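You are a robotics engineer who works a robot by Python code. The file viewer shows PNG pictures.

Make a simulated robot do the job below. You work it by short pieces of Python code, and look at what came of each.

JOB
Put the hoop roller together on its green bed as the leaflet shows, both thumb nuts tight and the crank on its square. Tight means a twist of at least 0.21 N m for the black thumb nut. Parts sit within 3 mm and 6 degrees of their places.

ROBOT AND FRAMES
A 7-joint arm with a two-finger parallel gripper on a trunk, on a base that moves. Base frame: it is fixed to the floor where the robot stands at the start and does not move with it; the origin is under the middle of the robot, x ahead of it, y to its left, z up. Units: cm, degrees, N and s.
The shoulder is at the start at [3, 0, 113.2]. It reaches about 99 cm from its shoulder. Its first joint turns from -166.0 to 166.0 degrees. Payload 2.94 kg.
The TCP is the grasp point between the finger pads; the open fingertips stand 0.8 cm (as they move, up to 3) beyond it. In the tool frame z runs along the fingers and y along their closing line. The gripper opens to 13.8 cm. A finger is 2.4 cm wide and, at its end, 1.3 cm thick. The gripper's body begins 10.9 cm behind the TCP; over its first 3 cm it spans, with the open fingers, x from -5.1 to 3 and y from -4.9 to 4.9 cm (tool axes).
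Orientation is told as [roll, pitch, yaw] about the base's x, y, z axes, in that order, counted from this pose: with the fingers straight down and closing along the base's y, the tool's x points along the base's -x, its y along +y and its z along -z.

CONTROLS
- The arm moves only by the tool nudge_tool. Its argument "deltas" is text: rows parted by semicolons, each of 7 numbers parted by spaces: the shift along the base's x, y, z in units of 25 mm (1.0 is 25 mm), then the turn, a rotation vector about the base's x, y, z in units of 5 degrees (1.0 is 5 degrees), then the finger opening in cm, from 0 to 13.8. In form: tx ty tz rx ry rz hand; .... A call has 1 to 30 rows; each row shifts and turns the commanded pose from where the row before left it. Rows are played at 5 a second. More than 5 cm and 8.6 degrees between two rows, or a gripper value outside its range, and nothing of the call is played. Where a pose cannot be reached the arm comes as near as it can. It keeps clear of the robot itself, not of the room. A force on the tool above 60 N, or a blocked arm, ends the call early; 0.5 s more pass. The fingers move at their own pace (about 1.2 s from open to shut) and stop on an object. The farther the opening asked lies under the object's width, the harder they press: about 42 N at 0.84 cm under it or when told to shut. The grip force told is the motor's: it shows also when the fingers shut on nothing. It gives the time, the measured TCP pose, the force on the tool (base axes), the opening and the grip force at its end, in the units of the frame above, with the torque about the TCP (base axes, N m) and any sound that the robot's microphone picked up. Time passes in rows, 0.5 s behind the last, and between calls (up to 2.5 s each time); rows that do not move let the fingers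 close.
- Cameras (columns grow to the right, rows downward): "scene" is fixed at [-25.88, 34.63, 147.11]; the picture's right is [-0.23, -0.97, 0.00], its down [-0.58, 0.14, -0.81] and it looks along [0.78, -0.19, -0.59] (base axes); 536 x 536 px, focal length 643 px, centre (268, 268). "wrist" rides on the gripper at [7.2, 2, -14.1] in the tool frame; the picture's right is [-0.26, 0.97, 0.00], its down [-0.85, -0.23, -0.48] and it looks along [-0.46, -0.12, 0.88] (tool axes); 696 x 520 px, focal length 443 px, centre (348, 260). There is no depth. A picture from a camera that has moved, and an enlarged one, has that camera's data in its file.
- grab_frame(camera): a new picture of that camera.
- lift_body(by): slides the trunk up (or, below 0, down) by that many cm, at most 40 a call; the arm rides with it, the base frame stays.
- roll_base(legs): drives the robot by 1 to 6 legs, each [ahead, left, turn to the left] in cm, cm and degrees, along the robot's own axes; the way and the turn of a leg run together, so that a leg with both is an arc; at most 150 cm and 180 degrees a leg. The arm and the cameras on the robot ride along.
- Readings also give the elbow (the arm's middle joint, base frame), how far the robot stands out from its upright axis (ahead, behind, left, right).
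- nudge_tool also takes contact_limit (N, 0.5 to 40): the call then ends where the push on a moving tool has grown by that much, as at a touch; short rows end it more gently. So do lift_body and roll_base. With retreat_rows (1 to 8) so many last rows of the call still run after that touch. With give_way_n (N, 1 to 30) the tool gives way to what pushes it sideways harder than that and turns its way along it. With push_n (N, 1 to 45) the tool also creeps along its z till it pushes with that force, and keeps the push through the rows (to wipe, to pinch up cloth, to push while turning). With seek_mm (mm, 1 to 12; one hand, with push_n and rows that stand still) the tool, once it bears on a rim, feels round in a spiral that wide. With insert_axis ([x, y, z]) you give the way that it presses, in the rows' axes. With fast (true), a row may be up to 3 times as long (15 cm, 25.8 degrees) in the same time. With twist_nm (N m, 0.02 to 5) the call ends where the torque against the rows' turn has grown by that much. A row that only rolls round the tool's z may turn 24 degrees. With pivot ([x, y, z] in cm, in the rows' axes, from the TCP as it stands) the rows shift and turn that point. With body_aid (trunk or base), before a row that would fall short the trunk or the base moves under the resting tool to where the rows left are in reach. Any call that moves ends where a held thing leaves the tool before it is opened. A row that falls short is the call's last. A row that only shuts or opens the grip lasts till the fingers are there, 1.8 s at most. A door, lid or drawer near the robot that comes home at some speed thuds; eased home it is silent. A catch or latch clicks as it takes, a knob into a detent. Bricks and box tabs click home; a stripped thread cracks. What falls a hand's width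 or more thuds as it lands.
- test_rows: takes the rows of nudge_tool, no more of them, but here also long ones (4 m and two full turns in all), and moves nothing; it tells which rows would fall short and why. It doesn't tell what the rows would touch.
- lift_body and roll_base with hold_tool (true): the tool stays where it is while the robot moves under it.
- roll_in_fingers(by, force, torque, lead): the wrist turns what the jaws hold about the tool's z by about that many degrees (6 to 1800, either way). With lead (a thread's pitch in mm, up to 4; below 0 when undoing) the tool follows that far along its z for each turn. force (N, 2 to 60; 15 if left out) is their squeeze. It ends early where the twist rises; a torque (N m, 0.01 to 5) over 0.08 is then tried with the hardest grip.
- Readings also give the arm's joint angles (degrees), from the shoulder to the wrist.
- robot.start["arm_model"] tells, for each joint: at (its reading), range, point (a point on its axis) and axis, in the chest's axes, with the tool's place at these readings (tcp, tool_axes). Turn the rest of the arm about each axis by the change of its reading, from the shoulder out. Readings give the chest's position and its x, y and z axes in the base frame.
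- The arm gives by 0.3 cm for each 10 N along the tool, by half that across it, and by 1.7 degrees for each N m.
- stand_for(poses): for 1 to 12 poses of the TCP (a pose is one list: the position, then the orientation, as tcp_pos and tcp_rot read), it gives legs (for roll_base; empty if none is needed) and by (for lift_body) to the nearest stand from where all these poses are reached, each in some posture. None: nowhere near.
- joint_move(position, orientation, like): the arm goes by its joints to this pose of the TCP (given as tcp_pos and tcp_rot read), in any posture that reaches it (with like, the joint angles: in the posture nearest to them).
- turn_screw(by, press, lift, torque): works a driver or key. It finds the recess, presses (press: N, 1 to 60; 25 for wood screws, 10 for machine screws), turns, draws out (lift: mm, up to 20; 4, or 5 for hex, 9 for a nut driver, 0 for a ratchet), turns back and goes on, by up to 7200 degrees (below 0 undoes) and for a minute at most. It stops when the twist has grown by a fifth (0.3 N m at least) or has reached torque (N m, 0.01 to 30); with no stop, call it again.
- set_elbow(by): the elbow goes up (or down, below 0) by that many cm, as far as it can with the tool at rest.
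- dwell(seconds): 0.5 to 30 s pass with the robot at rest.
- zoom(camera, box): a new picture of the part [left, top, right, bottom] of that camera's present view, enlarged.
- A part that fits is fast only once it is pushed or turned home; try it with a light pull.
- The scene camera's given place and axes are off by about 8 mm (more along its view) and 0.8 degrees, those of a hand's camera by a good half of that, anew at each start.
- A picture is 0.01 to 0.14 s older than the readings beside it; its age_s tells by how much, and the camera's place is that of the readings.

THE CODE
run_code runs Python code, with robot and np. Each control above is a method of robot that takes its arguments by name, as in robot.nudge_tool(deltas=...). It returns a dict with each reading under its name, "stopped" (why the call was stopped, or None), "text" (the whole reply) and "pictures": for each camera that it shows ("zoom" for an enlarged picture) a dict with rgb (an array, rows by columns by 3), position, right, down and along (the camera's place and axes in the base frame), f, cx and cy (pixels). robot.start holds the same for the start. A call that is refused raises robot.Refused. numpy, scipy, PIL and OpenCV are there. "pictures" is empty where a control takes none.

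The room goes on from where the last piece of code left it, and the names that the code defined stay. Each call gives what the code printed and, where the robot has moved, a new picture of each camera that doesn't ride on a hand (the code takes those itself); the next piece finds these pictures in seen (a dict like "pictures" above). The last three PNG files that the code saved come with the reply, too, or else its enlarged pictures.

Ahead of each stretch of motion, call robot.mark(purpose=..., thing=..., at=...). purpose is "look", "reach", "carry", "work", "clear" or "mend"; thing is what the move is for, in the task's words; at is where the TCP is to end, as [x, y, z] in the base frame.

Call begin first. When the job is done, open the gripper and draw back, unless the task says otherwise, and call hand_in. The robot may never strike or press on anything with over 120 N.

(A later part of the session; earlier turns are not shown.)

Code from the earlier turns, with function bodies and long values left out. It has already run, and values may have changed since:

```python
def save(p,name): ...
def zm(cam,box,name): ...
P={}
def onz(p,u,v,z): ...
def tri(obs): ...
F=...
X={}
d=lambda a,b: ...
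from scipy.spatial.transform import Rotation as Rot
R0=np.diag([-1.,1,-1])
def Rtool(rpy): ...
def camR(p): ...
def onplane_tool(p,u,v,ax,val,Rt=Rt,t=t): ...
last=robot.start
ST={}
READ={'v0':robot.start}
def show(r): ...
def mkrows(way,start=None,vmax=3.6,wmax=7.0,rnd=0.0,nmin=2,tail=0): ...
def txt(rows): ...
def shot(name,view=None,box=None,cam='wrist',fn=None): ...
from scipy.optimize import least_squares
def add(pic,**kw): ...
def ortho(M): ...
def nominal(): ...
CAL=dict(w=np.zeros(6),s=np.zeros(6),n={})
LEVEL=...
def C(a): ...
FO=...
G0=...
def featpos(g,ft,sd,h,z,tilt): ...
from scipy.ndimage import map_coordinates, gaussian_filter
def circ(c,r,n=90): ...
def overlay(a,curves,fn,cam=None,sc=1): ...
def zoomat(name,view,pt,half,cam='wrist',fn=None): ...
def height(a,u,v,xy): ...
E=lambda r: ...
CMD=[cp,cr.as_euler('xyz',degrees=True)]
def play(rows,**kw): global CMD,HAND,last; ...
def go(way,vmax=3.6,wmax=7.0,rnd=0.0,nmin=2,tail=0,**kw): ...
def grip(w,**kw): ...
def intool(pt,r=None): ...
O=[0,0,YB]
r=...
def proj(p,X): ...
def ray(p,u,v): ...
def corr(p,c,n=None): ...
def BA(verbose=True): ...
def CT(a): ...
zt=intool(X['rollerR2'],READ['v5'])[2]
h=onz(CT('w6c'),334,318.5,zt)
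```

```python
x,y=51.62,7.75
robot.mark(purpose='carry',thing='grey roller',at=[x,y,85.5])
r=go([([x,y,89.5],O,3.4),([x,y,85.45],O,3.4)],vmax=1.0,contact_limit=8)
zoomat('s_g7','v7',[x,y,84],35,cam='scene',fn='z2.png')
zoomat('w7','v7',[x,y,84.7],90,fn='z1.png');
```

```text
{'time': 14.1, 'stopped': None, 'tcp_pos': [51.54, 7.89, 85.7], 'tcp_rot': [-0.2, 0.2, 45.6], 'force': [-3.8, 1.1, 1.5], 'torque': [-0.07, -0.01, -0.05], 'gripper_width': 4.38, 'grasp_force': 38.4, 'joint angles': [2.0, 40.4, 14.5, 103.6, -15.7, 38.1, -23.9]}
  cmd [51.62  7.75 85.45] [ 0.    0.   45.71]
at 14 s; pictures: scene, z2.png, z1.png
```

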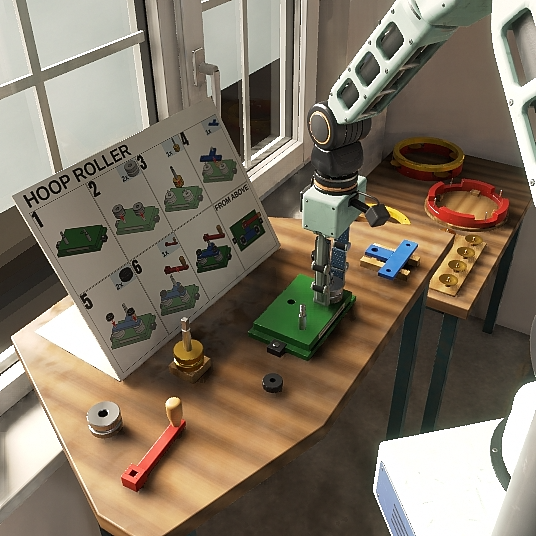

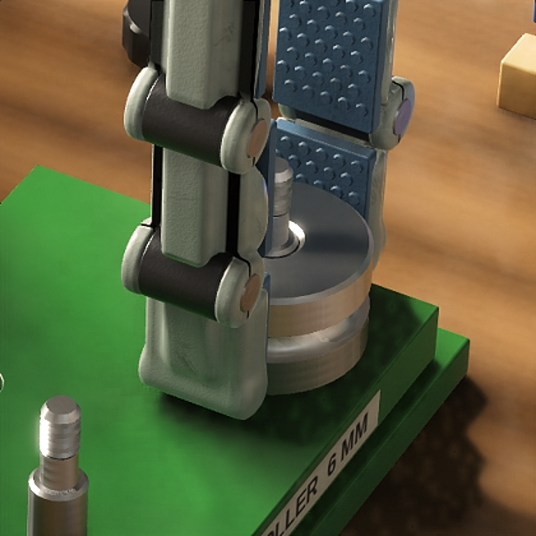

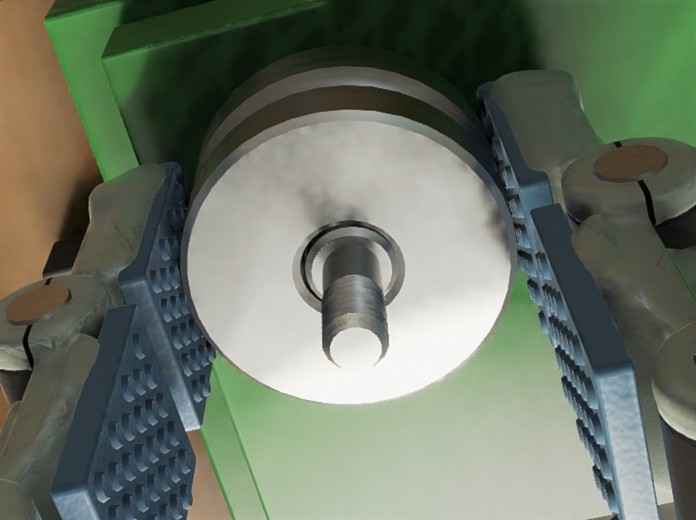

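```python
add('w7',postB_top=(355,350))
RL=onz(C('s_cr'),95,307,82.34);print('rollerL',RL)
blk=onz(C('s_dr'),287,472,79.87);print('block corner',blk,height('s_dr',284,428,blk))
zb=height('s_dr',284,428,blk)[2]
cb=(onz(C('s_dr'),141,360,zb)+onz(C('s_dr'),388,318,zb))/2;print('block centre',cb)
print('roller top',height('s_dr',257,263,cb),'shoulder',height('s_dr',244.5,145,cb),'top',height('s_dr',237,85,cb))
x,y,_=RL;c=CMD[0]
robot.mark(purpose='clear',thing='grey roller',at=[c[0],c[1],91])
r=grip(6.2)
robot.mark(purpose='reach',thing='second grey roller',at=[x,y,83.2])
r=go([([c[0],c[1],93],O,6.2),([44,24,97],O,6.2),([37.5,38,97],O,6.2),([x,y,91],O,6.2)],rnd=2.5)
shot('w8','v8',fn='w.png')
zoomat('w8a','v8',RL,70)
overlay('w8a',[circ(RL,2.1,40),circ(RL,.73,20)],'z1.png')
zoomat('s_b8',None,X['postB_top']-[0,0,2.5],30,cam='scene',fn='z2.png');
```

```text
rollerL [34.38148264 44.55642129 82.34      ]
block corner [39.30884022 32.09721701 79.87      ] [39.31 32.05 81.39]
block centre [42.42771611 32.11907907 81.39      ]
roller top [42.43 32.11 83.98] shoulder [42.43 32.08 87.83] top [42.43 32.1  89.73]
{'time': 15.5, 'stopped': None, 'tcp_pos': [51.55, 7.89, 85.7], 'tcp_rot': [-0.2, 0.2, 45.6], 'force': [-0.2, 0.3, 0.5], 'torque': [0.02, 0.03, 0.02], 'gripper_width': 6.2, 'grasp_force': 0.0, 'joint angles': [1.9, 40.3, 14.5, 103.8, -15.7, 37.9, -23.9]}
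  cmd [51.62  7.75 85.45] [ 0.    0.   45.71]
   ['mean force: [-0.28, 0.01, -0.64]']
{'time': 19.3, 'stopped': None, 'tcp_pos': [34.49, 44.59, 90.88], 'tcp_rot': [-0.2, 0.1, 45.6], 'force': [0.5, -0.3, 0.4], 'torque': [0.02, 0.01, -0.01], 'gripper_width': 6.2, 'grasp_force': 0.1, 'joint angles': [-41.2, 41.8, 19.7, 90.5, -17.0, 50.7, 21.5]}
  cmd [34.38 44.56 91.  ] [ 0.    0.   45.71]
at 19 s; pictures: scene, w.png, z1.png, z2.png
```

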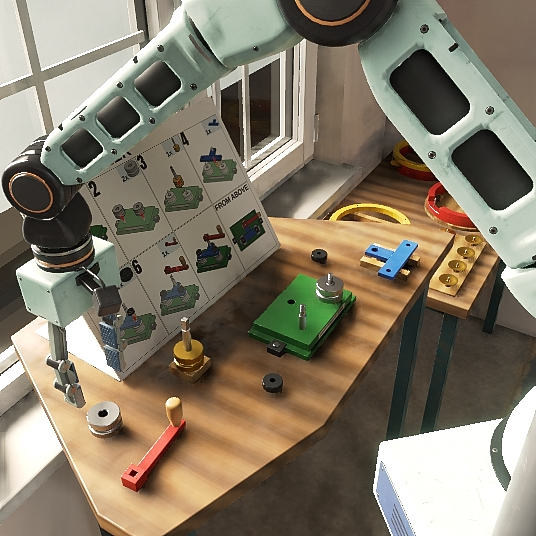

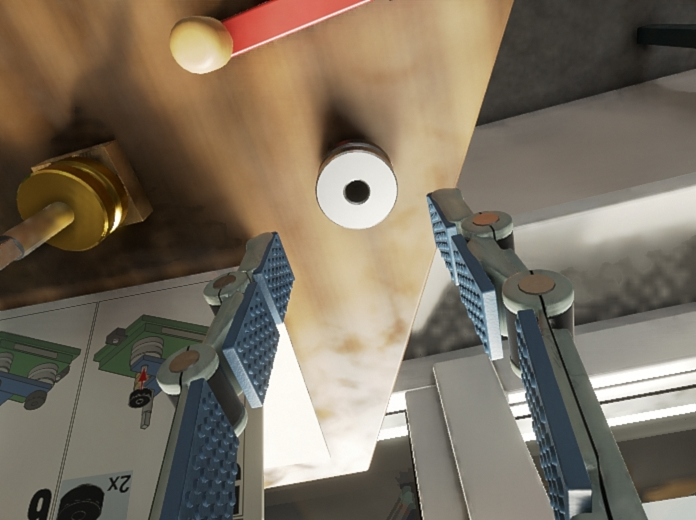

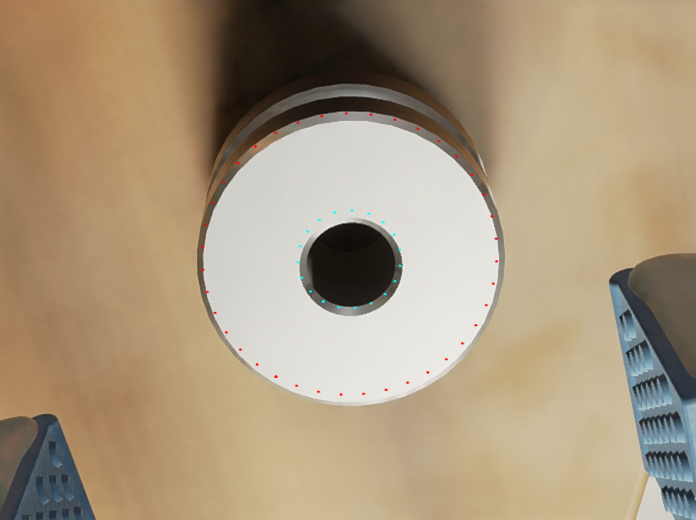

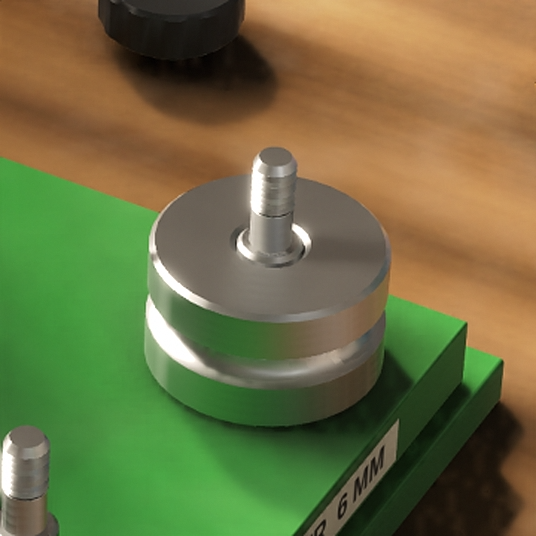

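```python
shot('w8b','v8',[0,125,200,275],fn='z2.png');shot('w8c','v8',[160,0,400,120])
add('w8a',rollerL=(351,267));add('s_cr',rollerL=(95,307));add('s_b8',postB_top=(275.5,157.5),postA_top=(26.5,437))
RL=onz(C('w8a'),351,267,82.34);print(RL,tri([(C(a),u,v) for a,u,v in F['rollerL']]))
x,y,_=RL
robot.mark(purpose='reach',thing='second grey roller',at=[x,y,83.2])
r=go([([x-.04,y-.03,83.2],O,6.2)],vmax=2.4)
zoomat('w9a','v9',RL,110)
overlay('w9a',[circ(RL,2.1,40),circ(RL,.73,20)],'z1.png')
```

```text
[34.460343   44.62896936 82.34      ] (array([34.48338479, 44.60957531, 82.24132716]), [0.04, 0.04])
{'time': 20.8, 'stopped': None, 'tcp_pos': [34.6, 44.66, 83.26], 'tcp_rot': [-0.1, 0.0, 45.6], 'force': [0.0, -0.2, -0.1], 'torque': [0.0, -0.02, -0.03], 'gripper_width': 6.2, 'grasp_force': 0.0, 'joint angles': [-42.9, 49.5, 17.0, 90.8, -19.3, 42.7, 23.0]}
  cmd [34.42 44.6  83.2 ] [ 0.    0.   45.71]
at 21 s; pictures: scene, z2.png, z1.png
```

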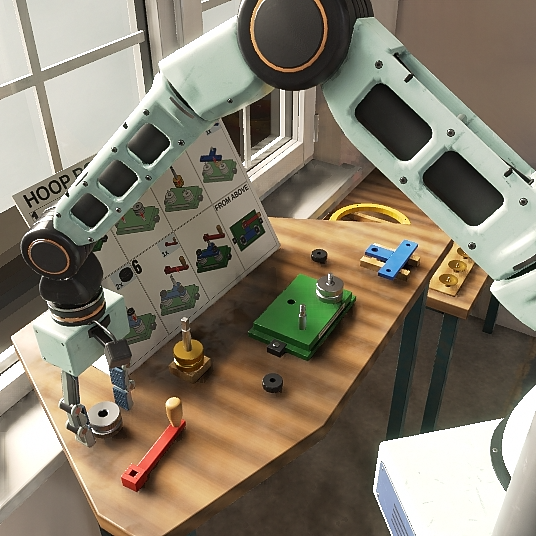

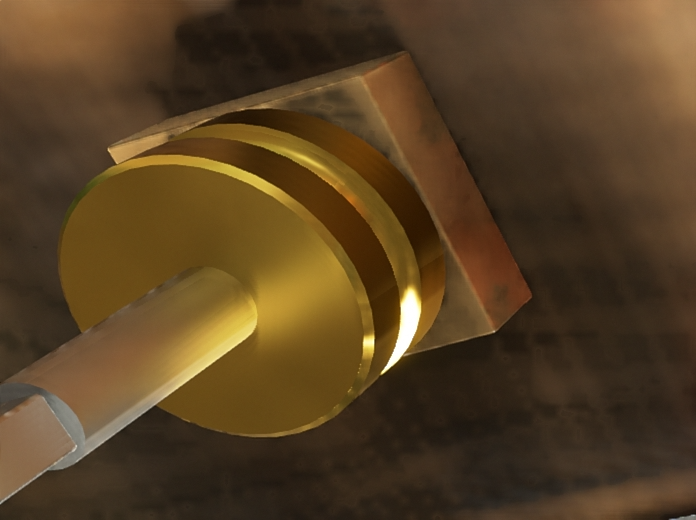

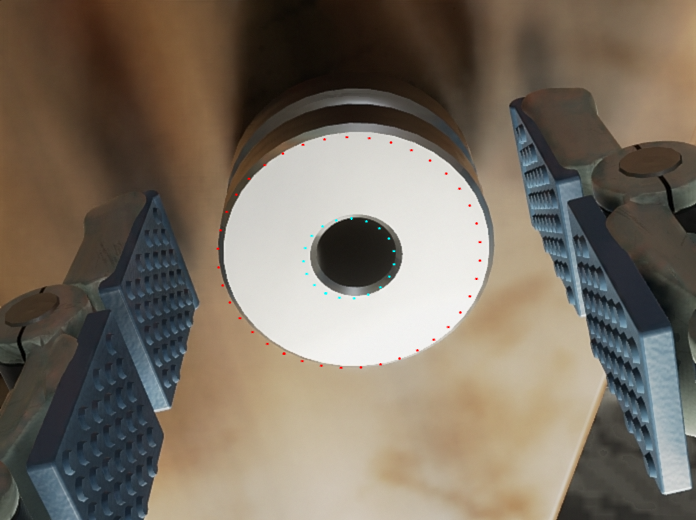

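```python
add('w9a',rollerL=(356,255.5))
r=grip(3.4)
zoomat('w10a','v10',RL,90)
if 4.0<r['gripper_width']<4.6:
    x,y,_=X['postA_top'];c=CMD[0]
    robot.mark(purpose='carry',thing='second grey roller',at=[x,y,85.5])
    r=go([([c[0],c[1],91],O,3.4),([36.2,39.5,95.5],O,3.4),([42,23,95.5],O,3.4),([x,y,91.5],O,3.4)],rnd=2.5)
    shot('w11','v11',fn='w.png')
    zoomat('s_g11','v11',[x,y,88],35,cam='scene',fn='z2.png')
    zoomat('w11c','v11',np.array(last['tcp_pos'])-[0,0,2.5],90,fn='z3.png')
```

```text
{'time': 21.8, 'stopped': None, 'tcp_pos': [34.47, 44.67, 83.16], 'tcp_rot': [0.0, 0.1, 45.5], 'force': [-0.2, 0.4, 0.6], 'torque': [0.05, 0.05, -0.03], 'gripper_width': 4.39, 'grasp_force': 39.3, 'joint angles': [-43.0, 49.4, 17.1, 90.9, -19.3, 42.6, 23.1]}
  cmd [34.42 44.6  83.2 ] [ 0.    0.   45.71]
   ['mean force: [-0.25, 0.4, -0.05]']
{'time': 25.1, 'stopped': None, 'tcp_pos': [44.92, 14.12, 91.51], 'tcp_rot': [-0.1, 0.1, 45.5], 'force': [-0.2, -0.2, -3.3], 'torque': [0.01, -0.02, 0.0], 'gripper_width': 4.39, 'grasp_force': 39.2, 'joint angles': [-3.4, 28.3, 18.4, 113.5, -13.5, 40.2, -15.4]}
  cmd [45.02 14.2  91.5 ] [ 0.    0.   45.71]
at 25 s; pictures: scene, w.png, z2.png, z3.png
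```

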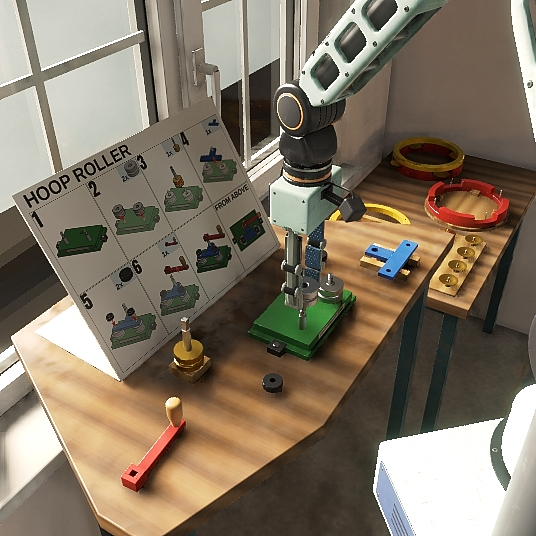

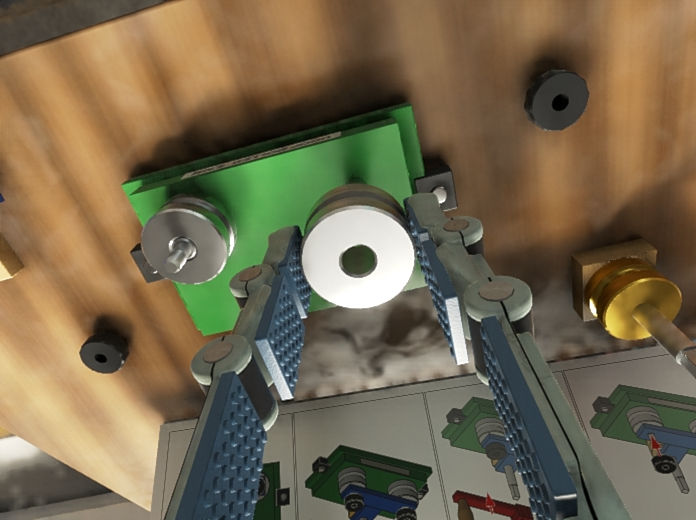

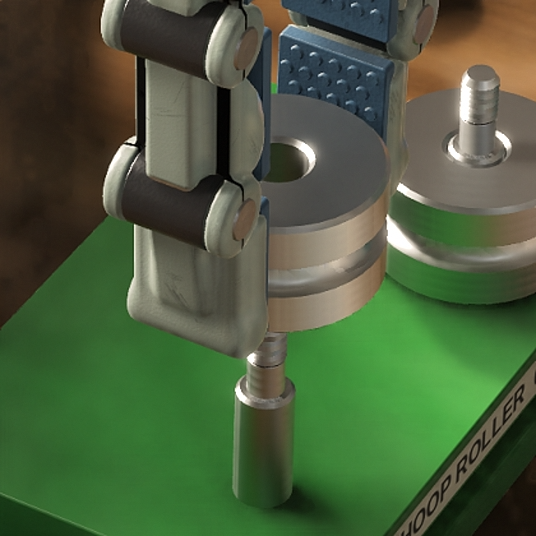

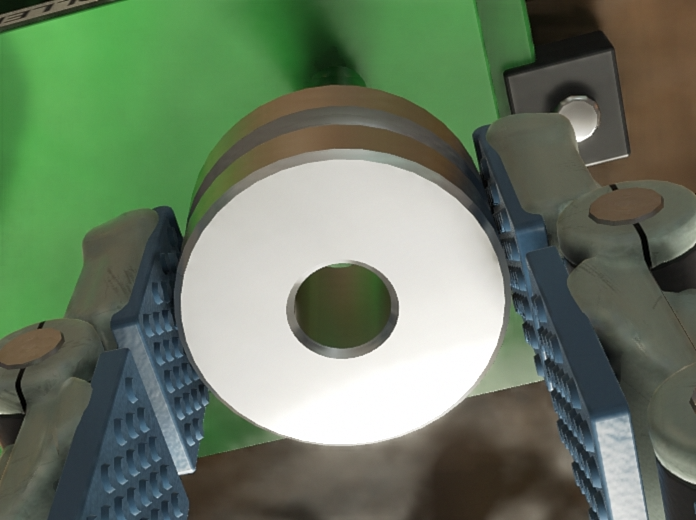

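```python
print('held',onz(CT('w11c'),343,309,0.85))
shot('w11a','v11',[560,235,696,385],fn='z1.png')
shot('w11b','v11',[380,40,600,200],fn='z2.png')
shot('w11d','v11',[60,175,260,380],fn='z3.png')
```

```text
held [ 0.08181532 -0.00791224  0.85      ]
at 25 s; pictures: z1.png, z2.png, z3.png
```

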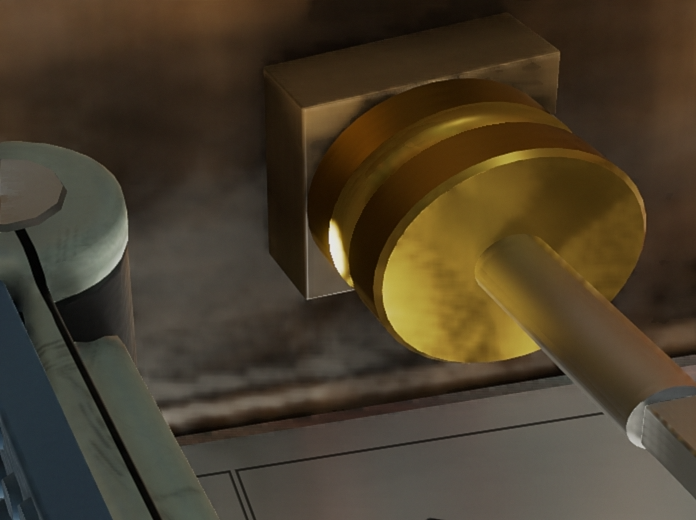

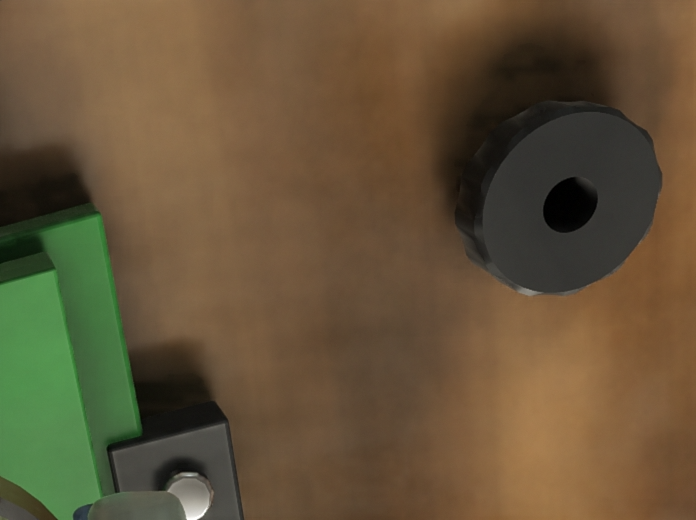

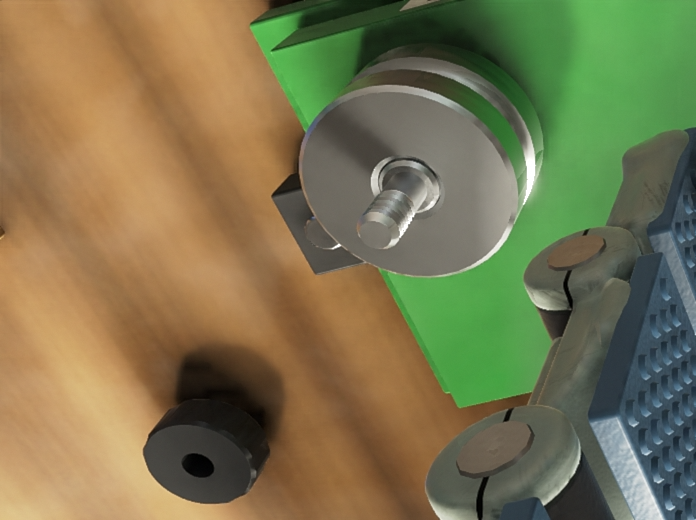

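```python
add('w11b',nutL=(570.5,204.5),bedc1=(55,268),clampA=(190,499));add('s_bed',nutL=(133.5,516.5))
add('w11d',postB_top=(375,234.5),nutR=(198,465),bedc3=(459,408),bedc4=(271,51))
add('w11a',blkA=(559,51),blkB=(303,108),blkC=(307.5,299),blkB0=(263,69),blkA0=(505,13));add('w8b',blkA=(362,77),blkB=(107,149),blkD=(496,332),blkA0=(408,51),blkD0=(532,298))
add('s_dr',blkA=(283.5,428),blkB=(389,318),blkD=(141,360),blkA0=(287,472))
LEVEL+=[['blkA','blkB','blkD'],['nutL','nutR'],['rollerL','rollerR','rollerR2']]
BA(['postA_top','postB_top','hole','nutL','nutR','rollerL','blkA','blkB','blkD','blkA0'])
h=onz(CT('w11c'),343,309,0.85);off=Rtool(O)@h
x,y=X['postA_top'][:2]-off[:2];print(x,y)
robot.mark(purpose='carry',thing='second grey roller',at=[x,y,85.5])
r=go([([x,y,89.5],O,3.4),([x,y,85.4],O,3.4)],vmax=1.0,contact_limit=8)
zoomat('s_g12','v12',[x,y,84],35,cam='scene',fn='z2.png')
zoomat('w12','v12',[x,y,84.7],90,fn='z1.png');
zoomat('s_sq',None,[42.43,32.1,88.5],20,cam='scene',fn='z3.png');
```

```text
w [-0.05  0.49 -0.09 -0.6  -0.7   0.09  0.28 -0.24] +- [0.08 0.06 0.03 0.02 0.07 0.14 0.24 0.27]
s [-0.23 -0.98 -0.05 -0.4  -0.9  -1.73 -0.38  1.5 ] +- [0.08 0.08 0.05 0.14 0.18 0.58 0.55 1.62]
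g [[1.18, -0.0, 0.0], [1.15, 0.16, 3.17], [1.15, 0.26, 7.16], [1.29, 1.41, 3.5], [1.3, 1.52, 7.51], [-2.02, 4.91, -12.13], [2.18, 4.9, -12.13], [-1.97, 4.96, -16.34], [2.17, 4.89, -16.3]] {'v0': (13.8, [0.798, 0.003]), 'v1': (10.39, [2.138, -0.001]), 'v2': (6.28, [2.862, -0.001])}
worst [(4.4, 'k1', 's_g0'), (3.4, 'p2F', 'w1fl'), (3.3, 'k2', 's_g1'), (3.2, 'tipF', 'w0fl'), (3.2, 'p1F', 'w2fl'), (3.1, 'p1B', 'w1fr'), (3.0, 'k1', 's_g1'), (2.7, 'p1F', 'w0fr')] median 0.75
{'v0': [0.02, -0.02, -0.06, 0.03, 0.01, 0.01], 'v1': [-0.06, 0.03, -0.01, -0.02, -0.02, -0.01], 'v11': [0.09, -0.01, 0.09, 0.1, 0.11, -0.05], 'v2': [0.04, 0.04, -0.03, -0.02, 0.03, 0.0], 'v3': [-0.0, -0.01, -0.02, 0.01, -0.02, 0.02], 'v4': [0.03, -0.05, 0.0, 0.08, 0.04, -0.0], 'v6': [-0.01, -0.0, 0.11, -0.08, -0.02, 0.1], 'v7': [-0.02, 0.05, 0.0, -0.06, -0.02, -0.04], 'v8': [0.0, 0.04, 0.01, -0.04, 0.0, -0.0], 'v9': [-0.02, -0.03, -0.02, 0.04, -0.03, 0.01]}
postA_top [44.99 14.23 86.78] [0.04 0.03 0.15]
postB_top [51.56  7.79 86.77] [0.04 0.03 0.15]
hole [51.48 14.31 82.17] [0.04 0.03 0.16]
nutL [35.97 21.07 81.37] [0.04 0.04 0.16]
nutR [64.77  5.6  81.37] [0.04 0.03 0.16]
rollerL [34.39 44.66 82.34] [0.05 0.04 0.16]
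blkA [39.31 32.15 81.36] [0.05 0.04 0.16]
blkB [42.43 29.09 81.37] [0.05 0.04 0.16]
blkD [42.37 35.26 81.37] [0.06 0.04 0.16]
blkA0 [39.33 32.15 79.78] [0.05 0.04 0.16]
45.05277137728433 14.287747294782726
{'time': 27.9, 'stopped': None, 'tcp_pos': [44.98, 14.29, 85.67], 'tcp_rot': [-0.1, 0.1, 45.5], 'force': [-1.4, -0.9, 4.4], 'torque': [0.07, 0.04, 0.02], 'gripper_width': 4.39, 'grasp_force': 39.5, 'joint angles': [-6.1, 35.5, 15.4, 114.0, -16.7, 32.6, -12.7]}
  cmd [45.05 14.29 85.4 ] [ 0.    0.   45.71]
at 28 s; pictures: scene, z2.png, z1.png, z3.png
```

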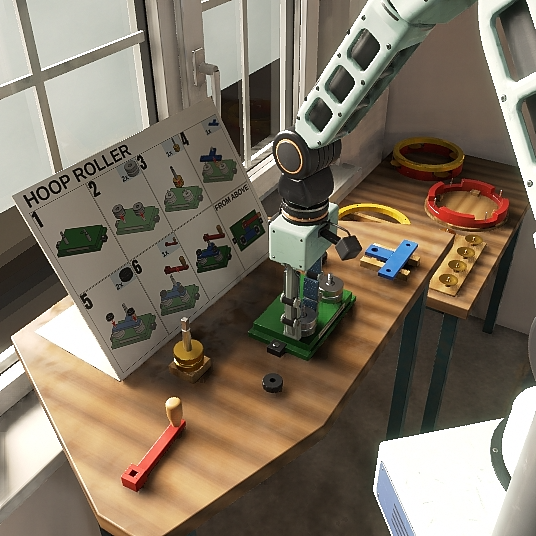

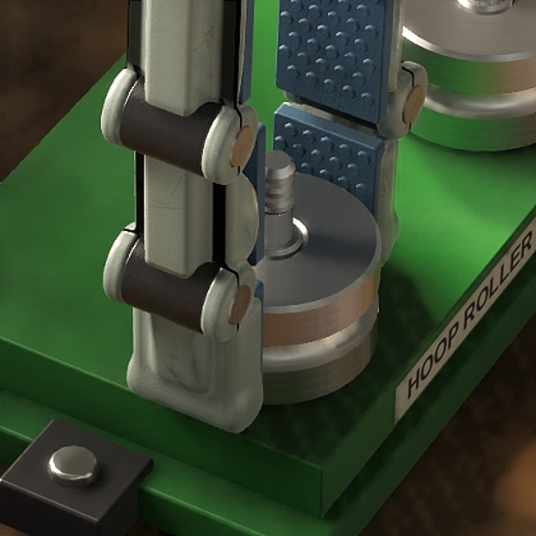

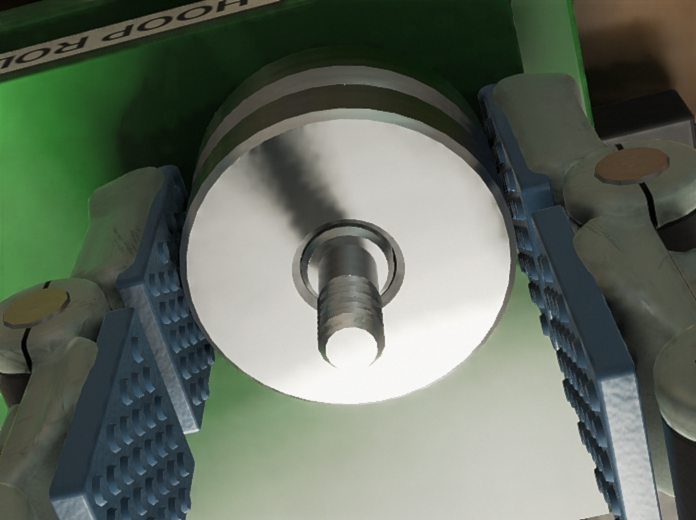

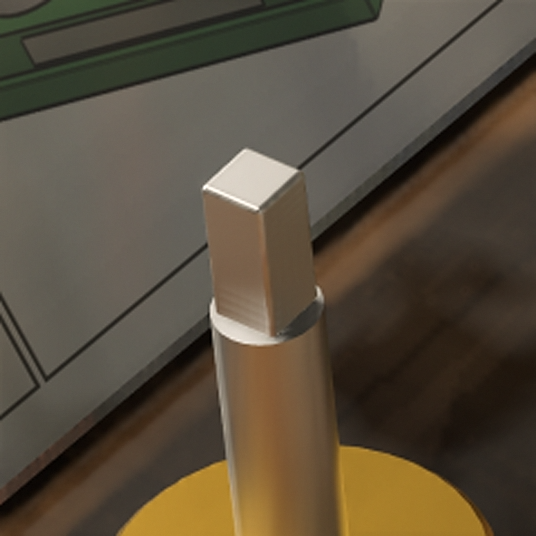

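```python
add('w12',postA_top=(351,348));add('s_g12',clampA=(73,461))
cb=(X['blkB']+X['blkD'])/2
zt=height('s_sq',254,178,cb)[2]
sq=np.array([onz(C('s_sq'),u,v,zt) for u,v in [(202,187),(260,209),(305,171),(247,148)]]);print(cb,zt,sq.round(2),sq.mean(0))
def sqyaw(sq):
    e=np.roll(sq,-1,0)-sq;a=np.arctan2(e[:,1],e[:,0]);return (np.degrees(np.angle(np.exp(4j*a).sum()))/4)%90,np.linalg.norm(e,axis=1).round(2),(np.degrees(a)%90).round(1)
print(sqyaw(sq),'shoulder',height('s_sq',267,306,cb))
x,y,_=cb;c=CMD[0]
robot.mark(purpose='clear',thing='second grey roller',at=[c[0],c[1],91])
r=grip(6.4)
robot.mark(purpose='reach',thing='brass drive roller',at=[x,y,84.75])
r=go([([c[0],c[1],92],O,6.4),([44,21,95.5],O,6.6),([x,y,95.5],O,6.6),([x-.08,y-.03,84.75],O,6.6)],rnd=2.2,vmax=3.2)
shot('w13','v13',fn='w.png')
zoomat('w13a','v13',[x,y,85.5],130)
overlay('w13a',[circ([x,y,83.97],2.1,40),sq],'z1.png')
zoomat('s_g13','v13',[x,y,85],45,cam='scene',fn='z2.png');
```

```text
[42.39996184 32.174641   81.3684552 ] 89.71 [[42.39 32.7  89.71]
 [41.9  32.15 89.71]
 [42.39 31.61 89.71]
 [42.9  32.16 89.71]] [42.39410831 32.15522301 89.71      ]
(np.float64(45.584070327580775), array([0.74, 0.72, 0.75, 0.74]), array([48.4, 42.8, 47.2, 43.9])) shoulder [42.4  32.17 87.92]
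{'time': 28.9, 'stopped': None, 'tcp_pos': [45.0, 14.3, 85.68], 'tcp_rot': [-0.1, 0.1, 45.5], 'force': [1.1, -0.2, 0.1], 'torque': [-0.01, 0.0, 0.0], 'gripper_width': 6.43, 'grasp_force': 0.1, 'joint angles': [-6.2, 35.4, 15.4, 114.0, -16.7, 32.6, -12.6]}
  cmd [45.05 14.29 85.4 ] [ 0.    0.   45.71]
   ['mean force: [0.03, 0.23, -0.66]']
{'time': 32.1, 'stopped': None, 'tcp_pos': [42.37, 32.12, 84.6], 'tcp_rot': [-0.1, 0.2, 45.5], 'force': [0.9, -0.9, 0.7], 'torque': [0.02, -0.04, 0.03], 'gripper_width': 6.43, 'grasp_force': 0.0, 'joint angles': [-26.9, 43.4, 16.5, 100.1, -18.1, 39.2, 7.7]}
  cmd [42.32 32.14 84.75] [ 0.    0.   45.71]
at 32 s; pictures: scene, w.png, z1.png, z2.png
```

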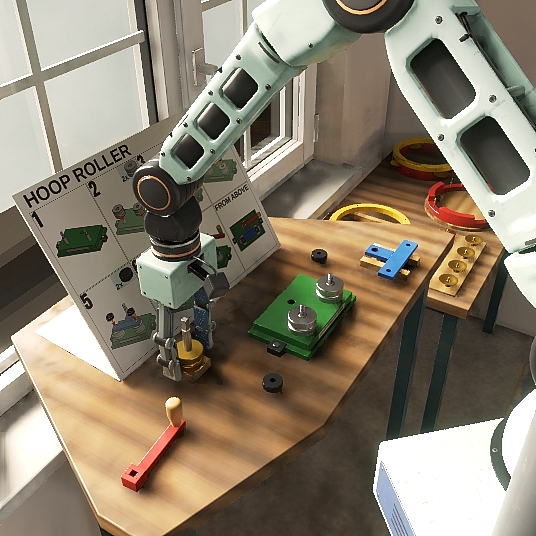

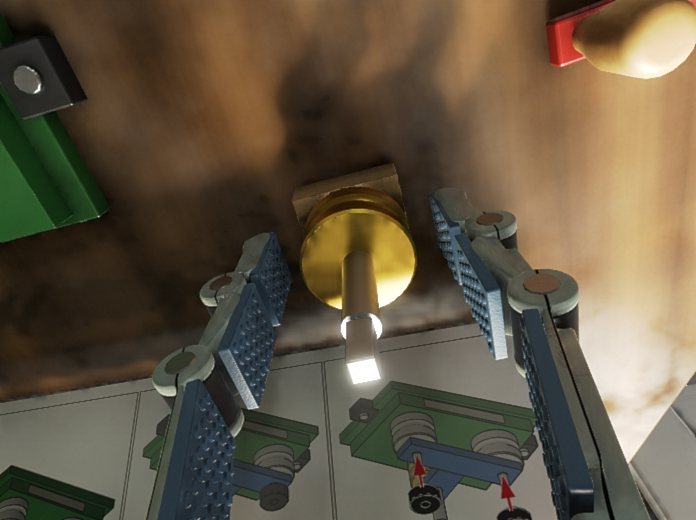

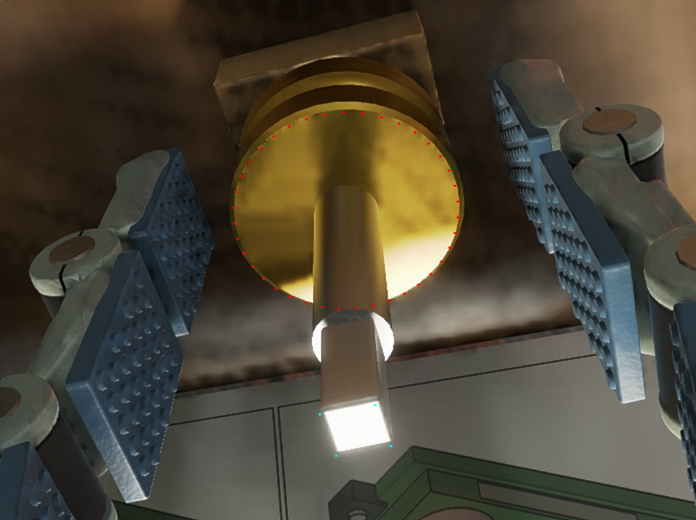

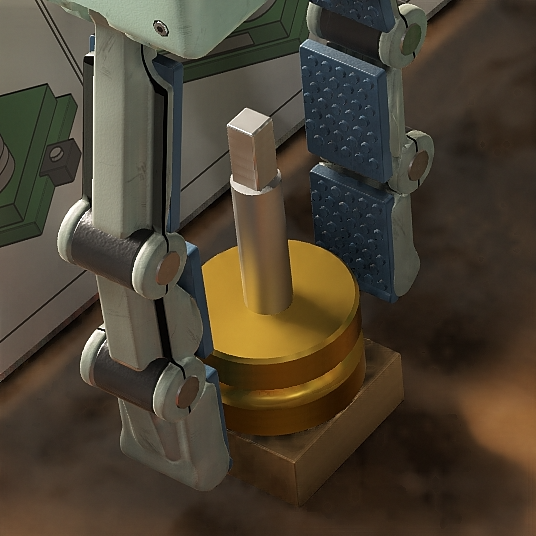

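```python
r=grip(3.4)
zoomat('w14a','v14',[x,y,85.5],130)
if 4.0<r['gripper_width']<4.7:
    x,y,_=X['hole'];c=CMD[0]
    robot.mark(purpose='carry',thing='brass drive roller',at=[x,y,85.4])
    r=go([([c[0],c[1],89.5],O,3.4),([x-2,y+4.5,89.5],O,3.4),([x,y,88.2],O,3.4)],rnd=1.8,vmax=3.0)
    shot('w15','v15',fn='w.png')
    zoomat('s_g15','v15',[x,y,86.5],45,cam='scene',fn='z2.png')
    zoomat('w15a','v15',np.array(last['tcp_pos'])+[0,0,0.8],130,fn='z3.png')
```

```text
{'time': 33.1, 'stopped': None, 'tcp_pos': [42.36, 32.11, 84.63], 'tcp_rot': [-0.1, 0.1, 45.5], 'force': [-0.2, -0.6, -0.2], 'torque': [-0.01, -0.04, 0.01], 'gripper_width': 4.42, 'grasp_force': 37.3, 'joint angles': [-26.9, 43.4, 16.5, 100.1, -18.2, 39.1, 7.7]}
  cmd [42.32 32.14 84.75] [ 0.    0.   45.71]
   ['mean force: [-0.01, 0.22, -0.05]']
{'time': 35.9, 'stopped': None, 'tcp_pos': [51.53, 14.39, 88.12], 'tcp_rot': [-0.1, 0.2, 45.5], 'force': [1.0, -0.7, -4.5], 'torque': [0.0, 0.05, 0.0], 'gripper_width': 4.42, 'grasp_force': 36.7, 'joint angles': [-3.7, 39.2, 16.9, 100.6, -16.0, 42.6, -16.8]}
  cmd [51.48 14.31 88.2 ] [ 0.    0.   45.71]
at 36 s; pictures: scene, w.png, z2.png, z3.png
```

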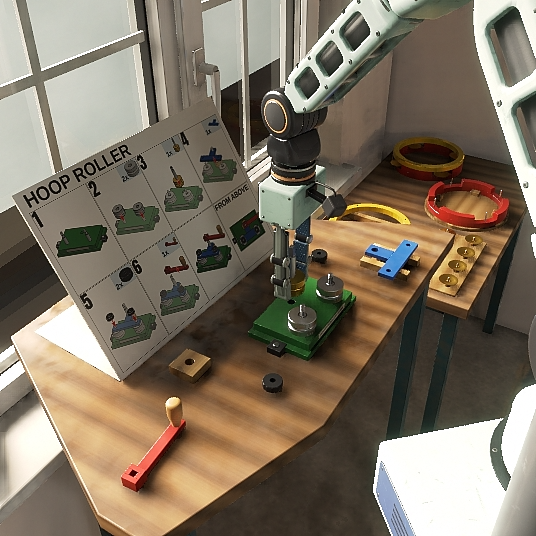

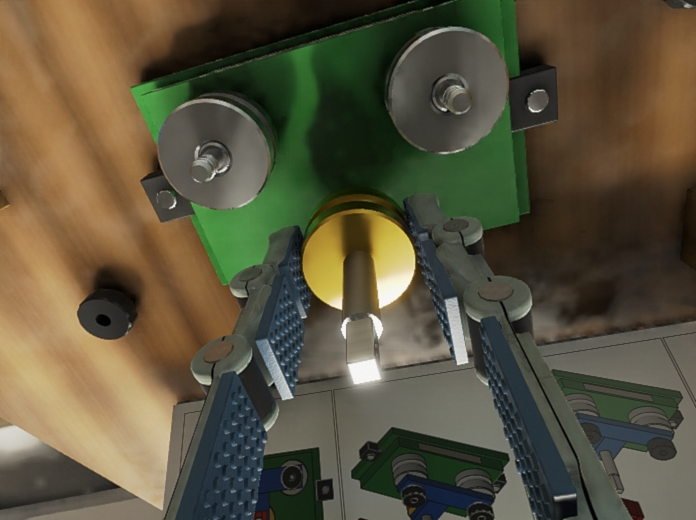

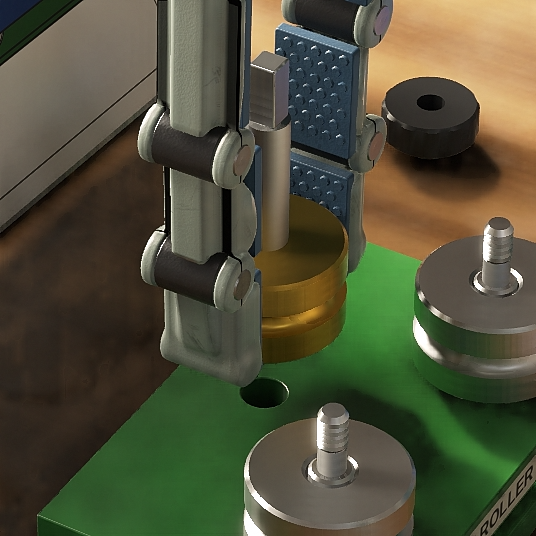

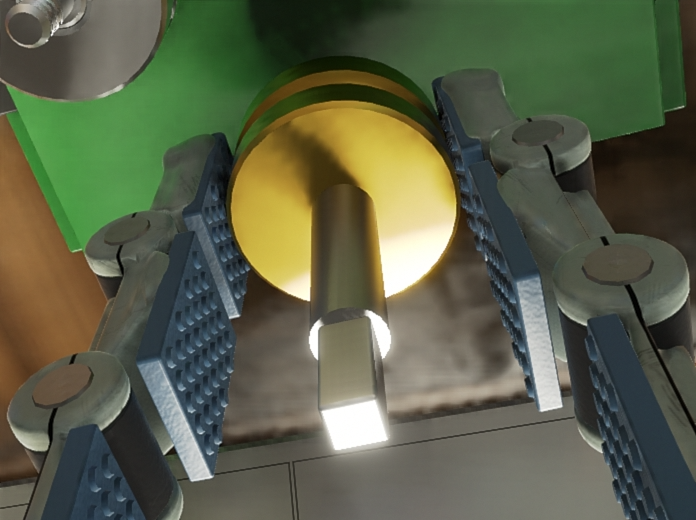

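```python
shot('w15b','v15',[410,40,570,160],fn='z1.png')
shot('w15c','v15',[140,115,260,225],fn='z2.png')
def fitcirc(q,rgb,c,r,z=None,a0=0,a1=360,span=6,pol=0,fixr=False,ch=None):
    g=np.asarray(rgb,float);g=g.mean(2) if ch is None else g@np.array(ch,float)
    g=gaussian_filter(g,0.8);c=np.array(c,float)
    for it in range(3):
        a=np.radians(np.linspace(a0,a1,120,endpoint=False));n=np.stack([np.cos(a),np.sin(a),0*a],1)
        p=proj(q,c+r*n);tn=proj(q,c+r*n+0.01*np.cross([0,0,1],n))-p;nn=np.stack([tn[:,1],-tn[:,0]],1);nn/=np.linalg.norm(nn,axis=1)[:,None]
        nn*=np.sign(((proj(q,c+1.01*r*n)-p)*nn).sum(1))[:,None]
        s=np.arange(-span,span+.01,.25);pts=p[:,None]+nn[:,None]*s[None,:,None]
        I=map_coordinates(g,[pts[...,1]-.5,pts[...,0]-.5],order=1);D=np.gradient(I,axis=1);D=np.abs(D) if pol==0 else D*pol
        j=D.argmax(1);e=pts[np.arange(len(a)),j];W=np.array([onz(q,u,v,c[2]) for u,v in e])
        f=lambda x:(np.linalg.norm(W[:,:2]-x[:2],axis=1)-(r if fixr else x[2]))
        so=least_squares(f,[c[0],c[1],r],loss='cauchy',f_scale=0.015);c[:2]=so.x[:2];r=r if fixr else so.x[2];span=max(2.5,span*.6)
    return c,r,np.median(np.abs(so.fun))
zt=intool([42.4,32.17,83.97],READ['v14'])[2]
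for a in ['w14a','w15a']: print(a,fitcirc(CT(a),P[a]['rgb'],[0,0,zt+0.1],2.2))
hc,_,_=fitcirc(CT('w15a'),P['w15a']['rgb'],[0,0,zt+0.1],2.2)
overlay('w15a',[circ(hc,2.2,40)],'z3.png',cam=CT('w15a'))
for a,ks in [('w15b',['postA_top','clampA']),('w15c',['postB_top','clampB'])]:
    print(a,{k:proj(C(a),X[k]).round(1).tolist() for k in ks})
print('sq top in tool',onz(CT('w15a'),356,425,zt-5.74))
```

```text
w14a (array([ 0.02124922, -0.00534364,  0.75985076]), np.float64(2.1816823296770673), np.float64(0.010562615591148017))
w15a (array([0.02664721, 0.01202695, 0.75985076]), np.float64(2.1727153886388386), np.float64(0.012651248893848388))
w15b {'postA_top': [218.8, 282.5], 'clampA': [554.7, 273.1]}
w15c {'postB_top': [341.3, 283.2], 'clampB': [182.0, 404.2]}
sq top in tool [ 0.07324646  0.0202454  -5.08014924]
at 36 s; pictures: z1.png, z2.png, z3.png
```

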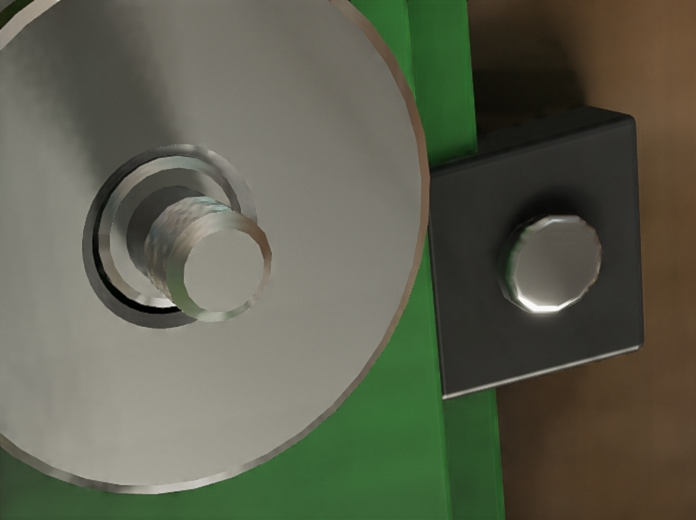

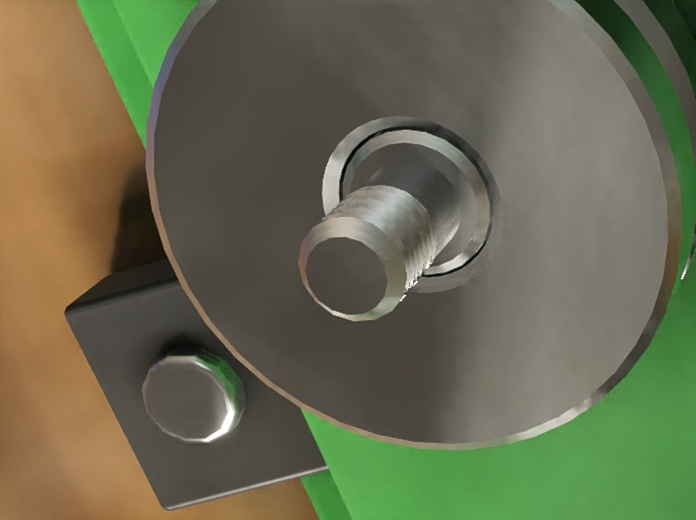

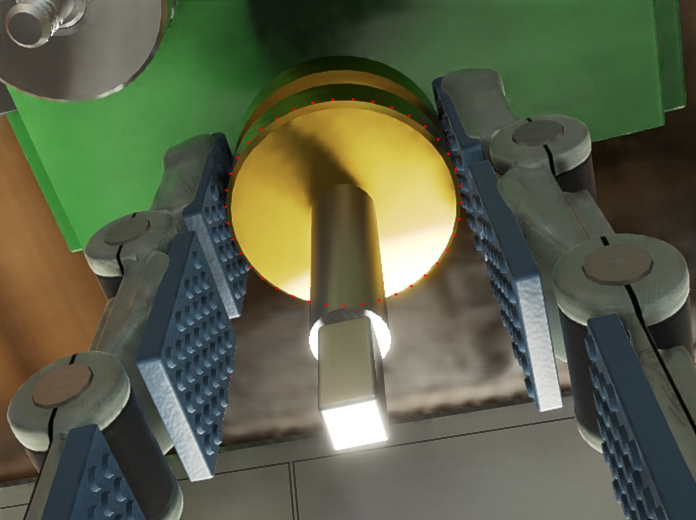

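```python
add('w15b',postA_top=(223.5,271),clampA=(558,261));add('w15c',postB_top=(346,276.5),clampB=(186,398))
add('w15',nutR=(103,320));add('w15a',bedc2=(665,125));add('s_g15',hole=(264.5,392.5))
BA(['postA_top','postB_top','hole'])
def toolpose(a):
    """the tool's pose as the calibrated picture a implies it"""
    cw,ct=C(a),CT(a);R=camR(cw)@camR(ct).T;return R,cw['position']-R@ct['position']
R_,t_=toolpose('w15b');tip=t_+R_@[0.02,0.01,4.5];print(t_,tip,Rot.from_matrix(R_@R0).as_euler('xyz',degrees=True))
dxy=X['hole'][:2]-tip[:2];print(dxy)
x,y=CMD[0][:2]+dxy
if np.linalg.norm(dxy)<0.3:
    robot.mark(purpose='carry',thing='brass drive roller',at=[x,y,85.4])
    r=go([([x,y,87.5],O,3.4),([x,y,85.25],O,3.4)],vmax=0.5,contact_limit=8)
    zoomat('s_g16','v16',[x,y,85.5],45,cam='scene',fn='z2.png')
    shot('w16','v16',fn='w.png')
```

```text
w [-0.07  0.48 -0.07 -0.6  -0.71  0.08  0.29 -0.24] +- [0.08 0.06 0.03 0.02 0.07 0.14 0.22 0.24]
s [-0.22 -0.97 -0.06 -0.41 -0.89 -1.64 -0.44  1.1 ] +- [0.08 0.08 0.05 0.13 0.18 0.57 0.54 1.58]
g [[1.18, 0.0, 0.0], [1.15, 0.16, 3.17], [1.16, 0.27, 7.16], [1.3, 1.41, 3.5], [1.3, 1.53, 7.51], [-2.02, 4.92, -12.14], [2.18, 4.91, -12.14], [-1.97, 4.97, -16.35], [2.17, 4.9, -16.3]] {'v0': (13.8, [0.796, 0.003]), 'v1': (10.39, [2.138, -0.001]), 'v2': (6.28, [2.862, -0.002])}
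worst [(4.4, 'k1', 's_g0'), (3.4, 'p2F', 'w1fl'), (3.2, 'k2', 's_g1'), (3.1, 'tipF', 'w0fl'), (3.1, 'p1F', 'w2fl'), (3.1, 'p1B', 'w1fr'), (3.0, 'k1', 's_g1'), (2.7, 'sc0', 's_g1')] median 0.7
{'v0': [0.03, -0.01, -0.04, 0.03, 0.01, 0.01], 'v1': [-0.06, 0.04, 0.01, -0.02, -0.02, -0.01], 'v11': [0.07, -0.01, 0.12, 0.1, 0.12, -0.05], 'v12': [-0.03, 0.05, 0.0, -0.06, -0.03, -0.04], 'v15': [0.05, -0.06, -0.11, 0.06, 0.0, 0.02], 'v2': [0.04, 0.04, -0.03, -0.03, 0.03, 0.0], 'v3': [-0.0, -0.01, -0.02, 0.01, -0.02, 0.02], 'v4': [0.03, -0.05, 0.0, 0.08, 0.04, -0.0], 'v6': [-0.02, -0.0, 0.13, -0.08, -0.02, 0.1], 'v7': [-0.02, 0.04, 0.0, -0.06, -0.02, -0.03], 'v8': [-0.0, 0.03, 0.02, -0.04, 0.0, 0.0], 'v9': [-0.02, -0.03, -0.02, 0.04, -0.03, 0.01]}
postA_top [44.99 14.24 86.79] [0.03 0.02 0.15]
postB_top [51.57  7.8  86.78] [0.04 0.02 0.15]
hole [51.48 14.31 82.18] [0.04 0.03 0.16]
[51.54640499 14.30702187 88.15509883] [51.52324475 14.28801356 83.65514302] [-0.08595806  0.12458933 45.60176551]
[-0.04305241  0.02003003]
{'time': 37.7, 'stopped': None, 'tcp_pos': [51.29, 14.33, 85.48], 'tcp_rot': [-0.1, 0.2, 45.5], 'force': [-1.3, -1.2, 2.8], 'torque': [0.08, 0.03, -0.02], 'gripper_width': 4.42, 'grasp_force': 37.0, 'joint angles': [-4.6, 42.1, 15.8, 100.8, -16.9, 39.5, -15.9]}
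  cmd [51.44 14.33 85.25] [ 0.    0.   45.71]
at 38 s; pictures: scene, z2.png, w.png
```

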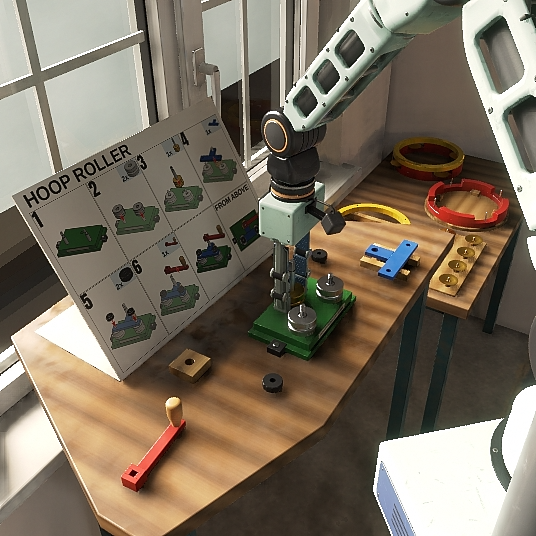

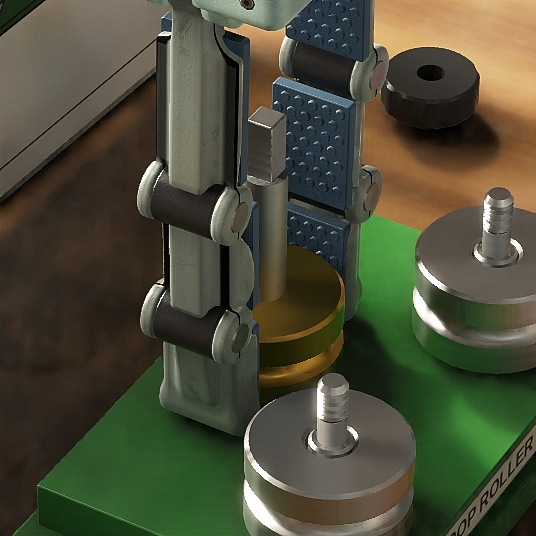

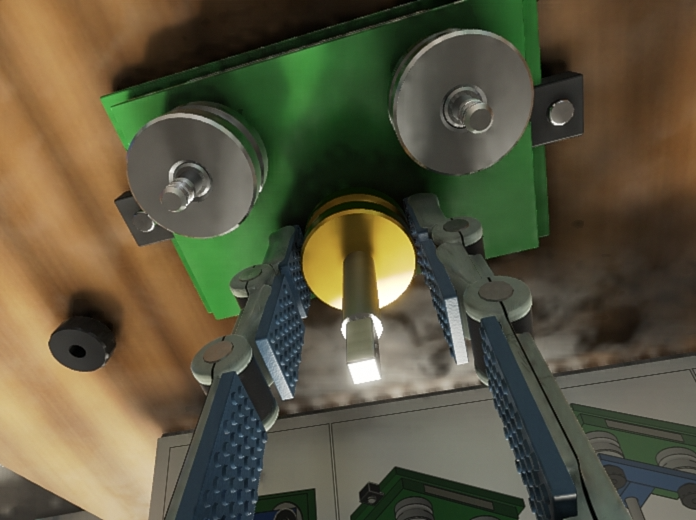

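```python
print(height('s_br',382,333.5,X['br_c2']),height('w6b',399,182,X['br_c1']),height('w6b',310,421,X['br_c5']))
e=X['br_h1']-X['br_h2']+X['br_c1']-X['br_c4']+X['br_c2']-X['br_c3'];YBR=np.degrees(np.arctan2(e[1],e[0]))-90
e=X['postA_top']-X['postB_top'];print('bridge yaw',YBR,'post yaw',np.degrees(np.arctan2(e[1],e[0]))-90,np.linalg.norm(e),np.linalg.norm(X['br_h1']-X['br_h2']))
mb=(X['br_h1']+X['br_h2'])/2;mp=(X['postA_top']+X['postB_top'])/2
print(X['br_h3']-mb,X['hole']-mp)
zoomat('s_br2',None,mb+[1,1,0],38,cam='scene')
overlay('s_br2',[np.array([X[k] for k in X if k.startswith('br_')]),np.array([X[k]-[0,0,.8] for k in X if k.startswith('br_c')])],'z1.png',sc=2)
for k,r_ in [('br_h1',.45),('br_h3',.65)]: print(k,fitcirc(C('w6b'),P['w6b']['rgb'],X[k],r_,ch=[0,0,1]),X[k])
```

```text
[54.15 -4.42 81.16] [56.12 -2.41 81.22] [62.64 -2.31 81.24]
bridge yaw 45.60848813768479 post yaw 45.63338344914237 9.206555409008747 9.200280429577479
[3.18781103 3.30004356 0.00595782] [ 3.20187812  3.28995137 -4.60341507]
br_h1 (array([56.1604021 , -4.3575822 , 81.93758966]), np.float64(0.45655744717640573), np.float64(0.005116706826153006)) [56.15538964 -4.3840545  81.93758966]
br_h3 (array([62.64454577, -4.27356149, 81.94282926]), np.float64(0.6755035585397832), np.float64(0.005446818608921933)) [62.63505417 -4.29726318 81.94282926]
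at 38 s; pictures: z1.png
```

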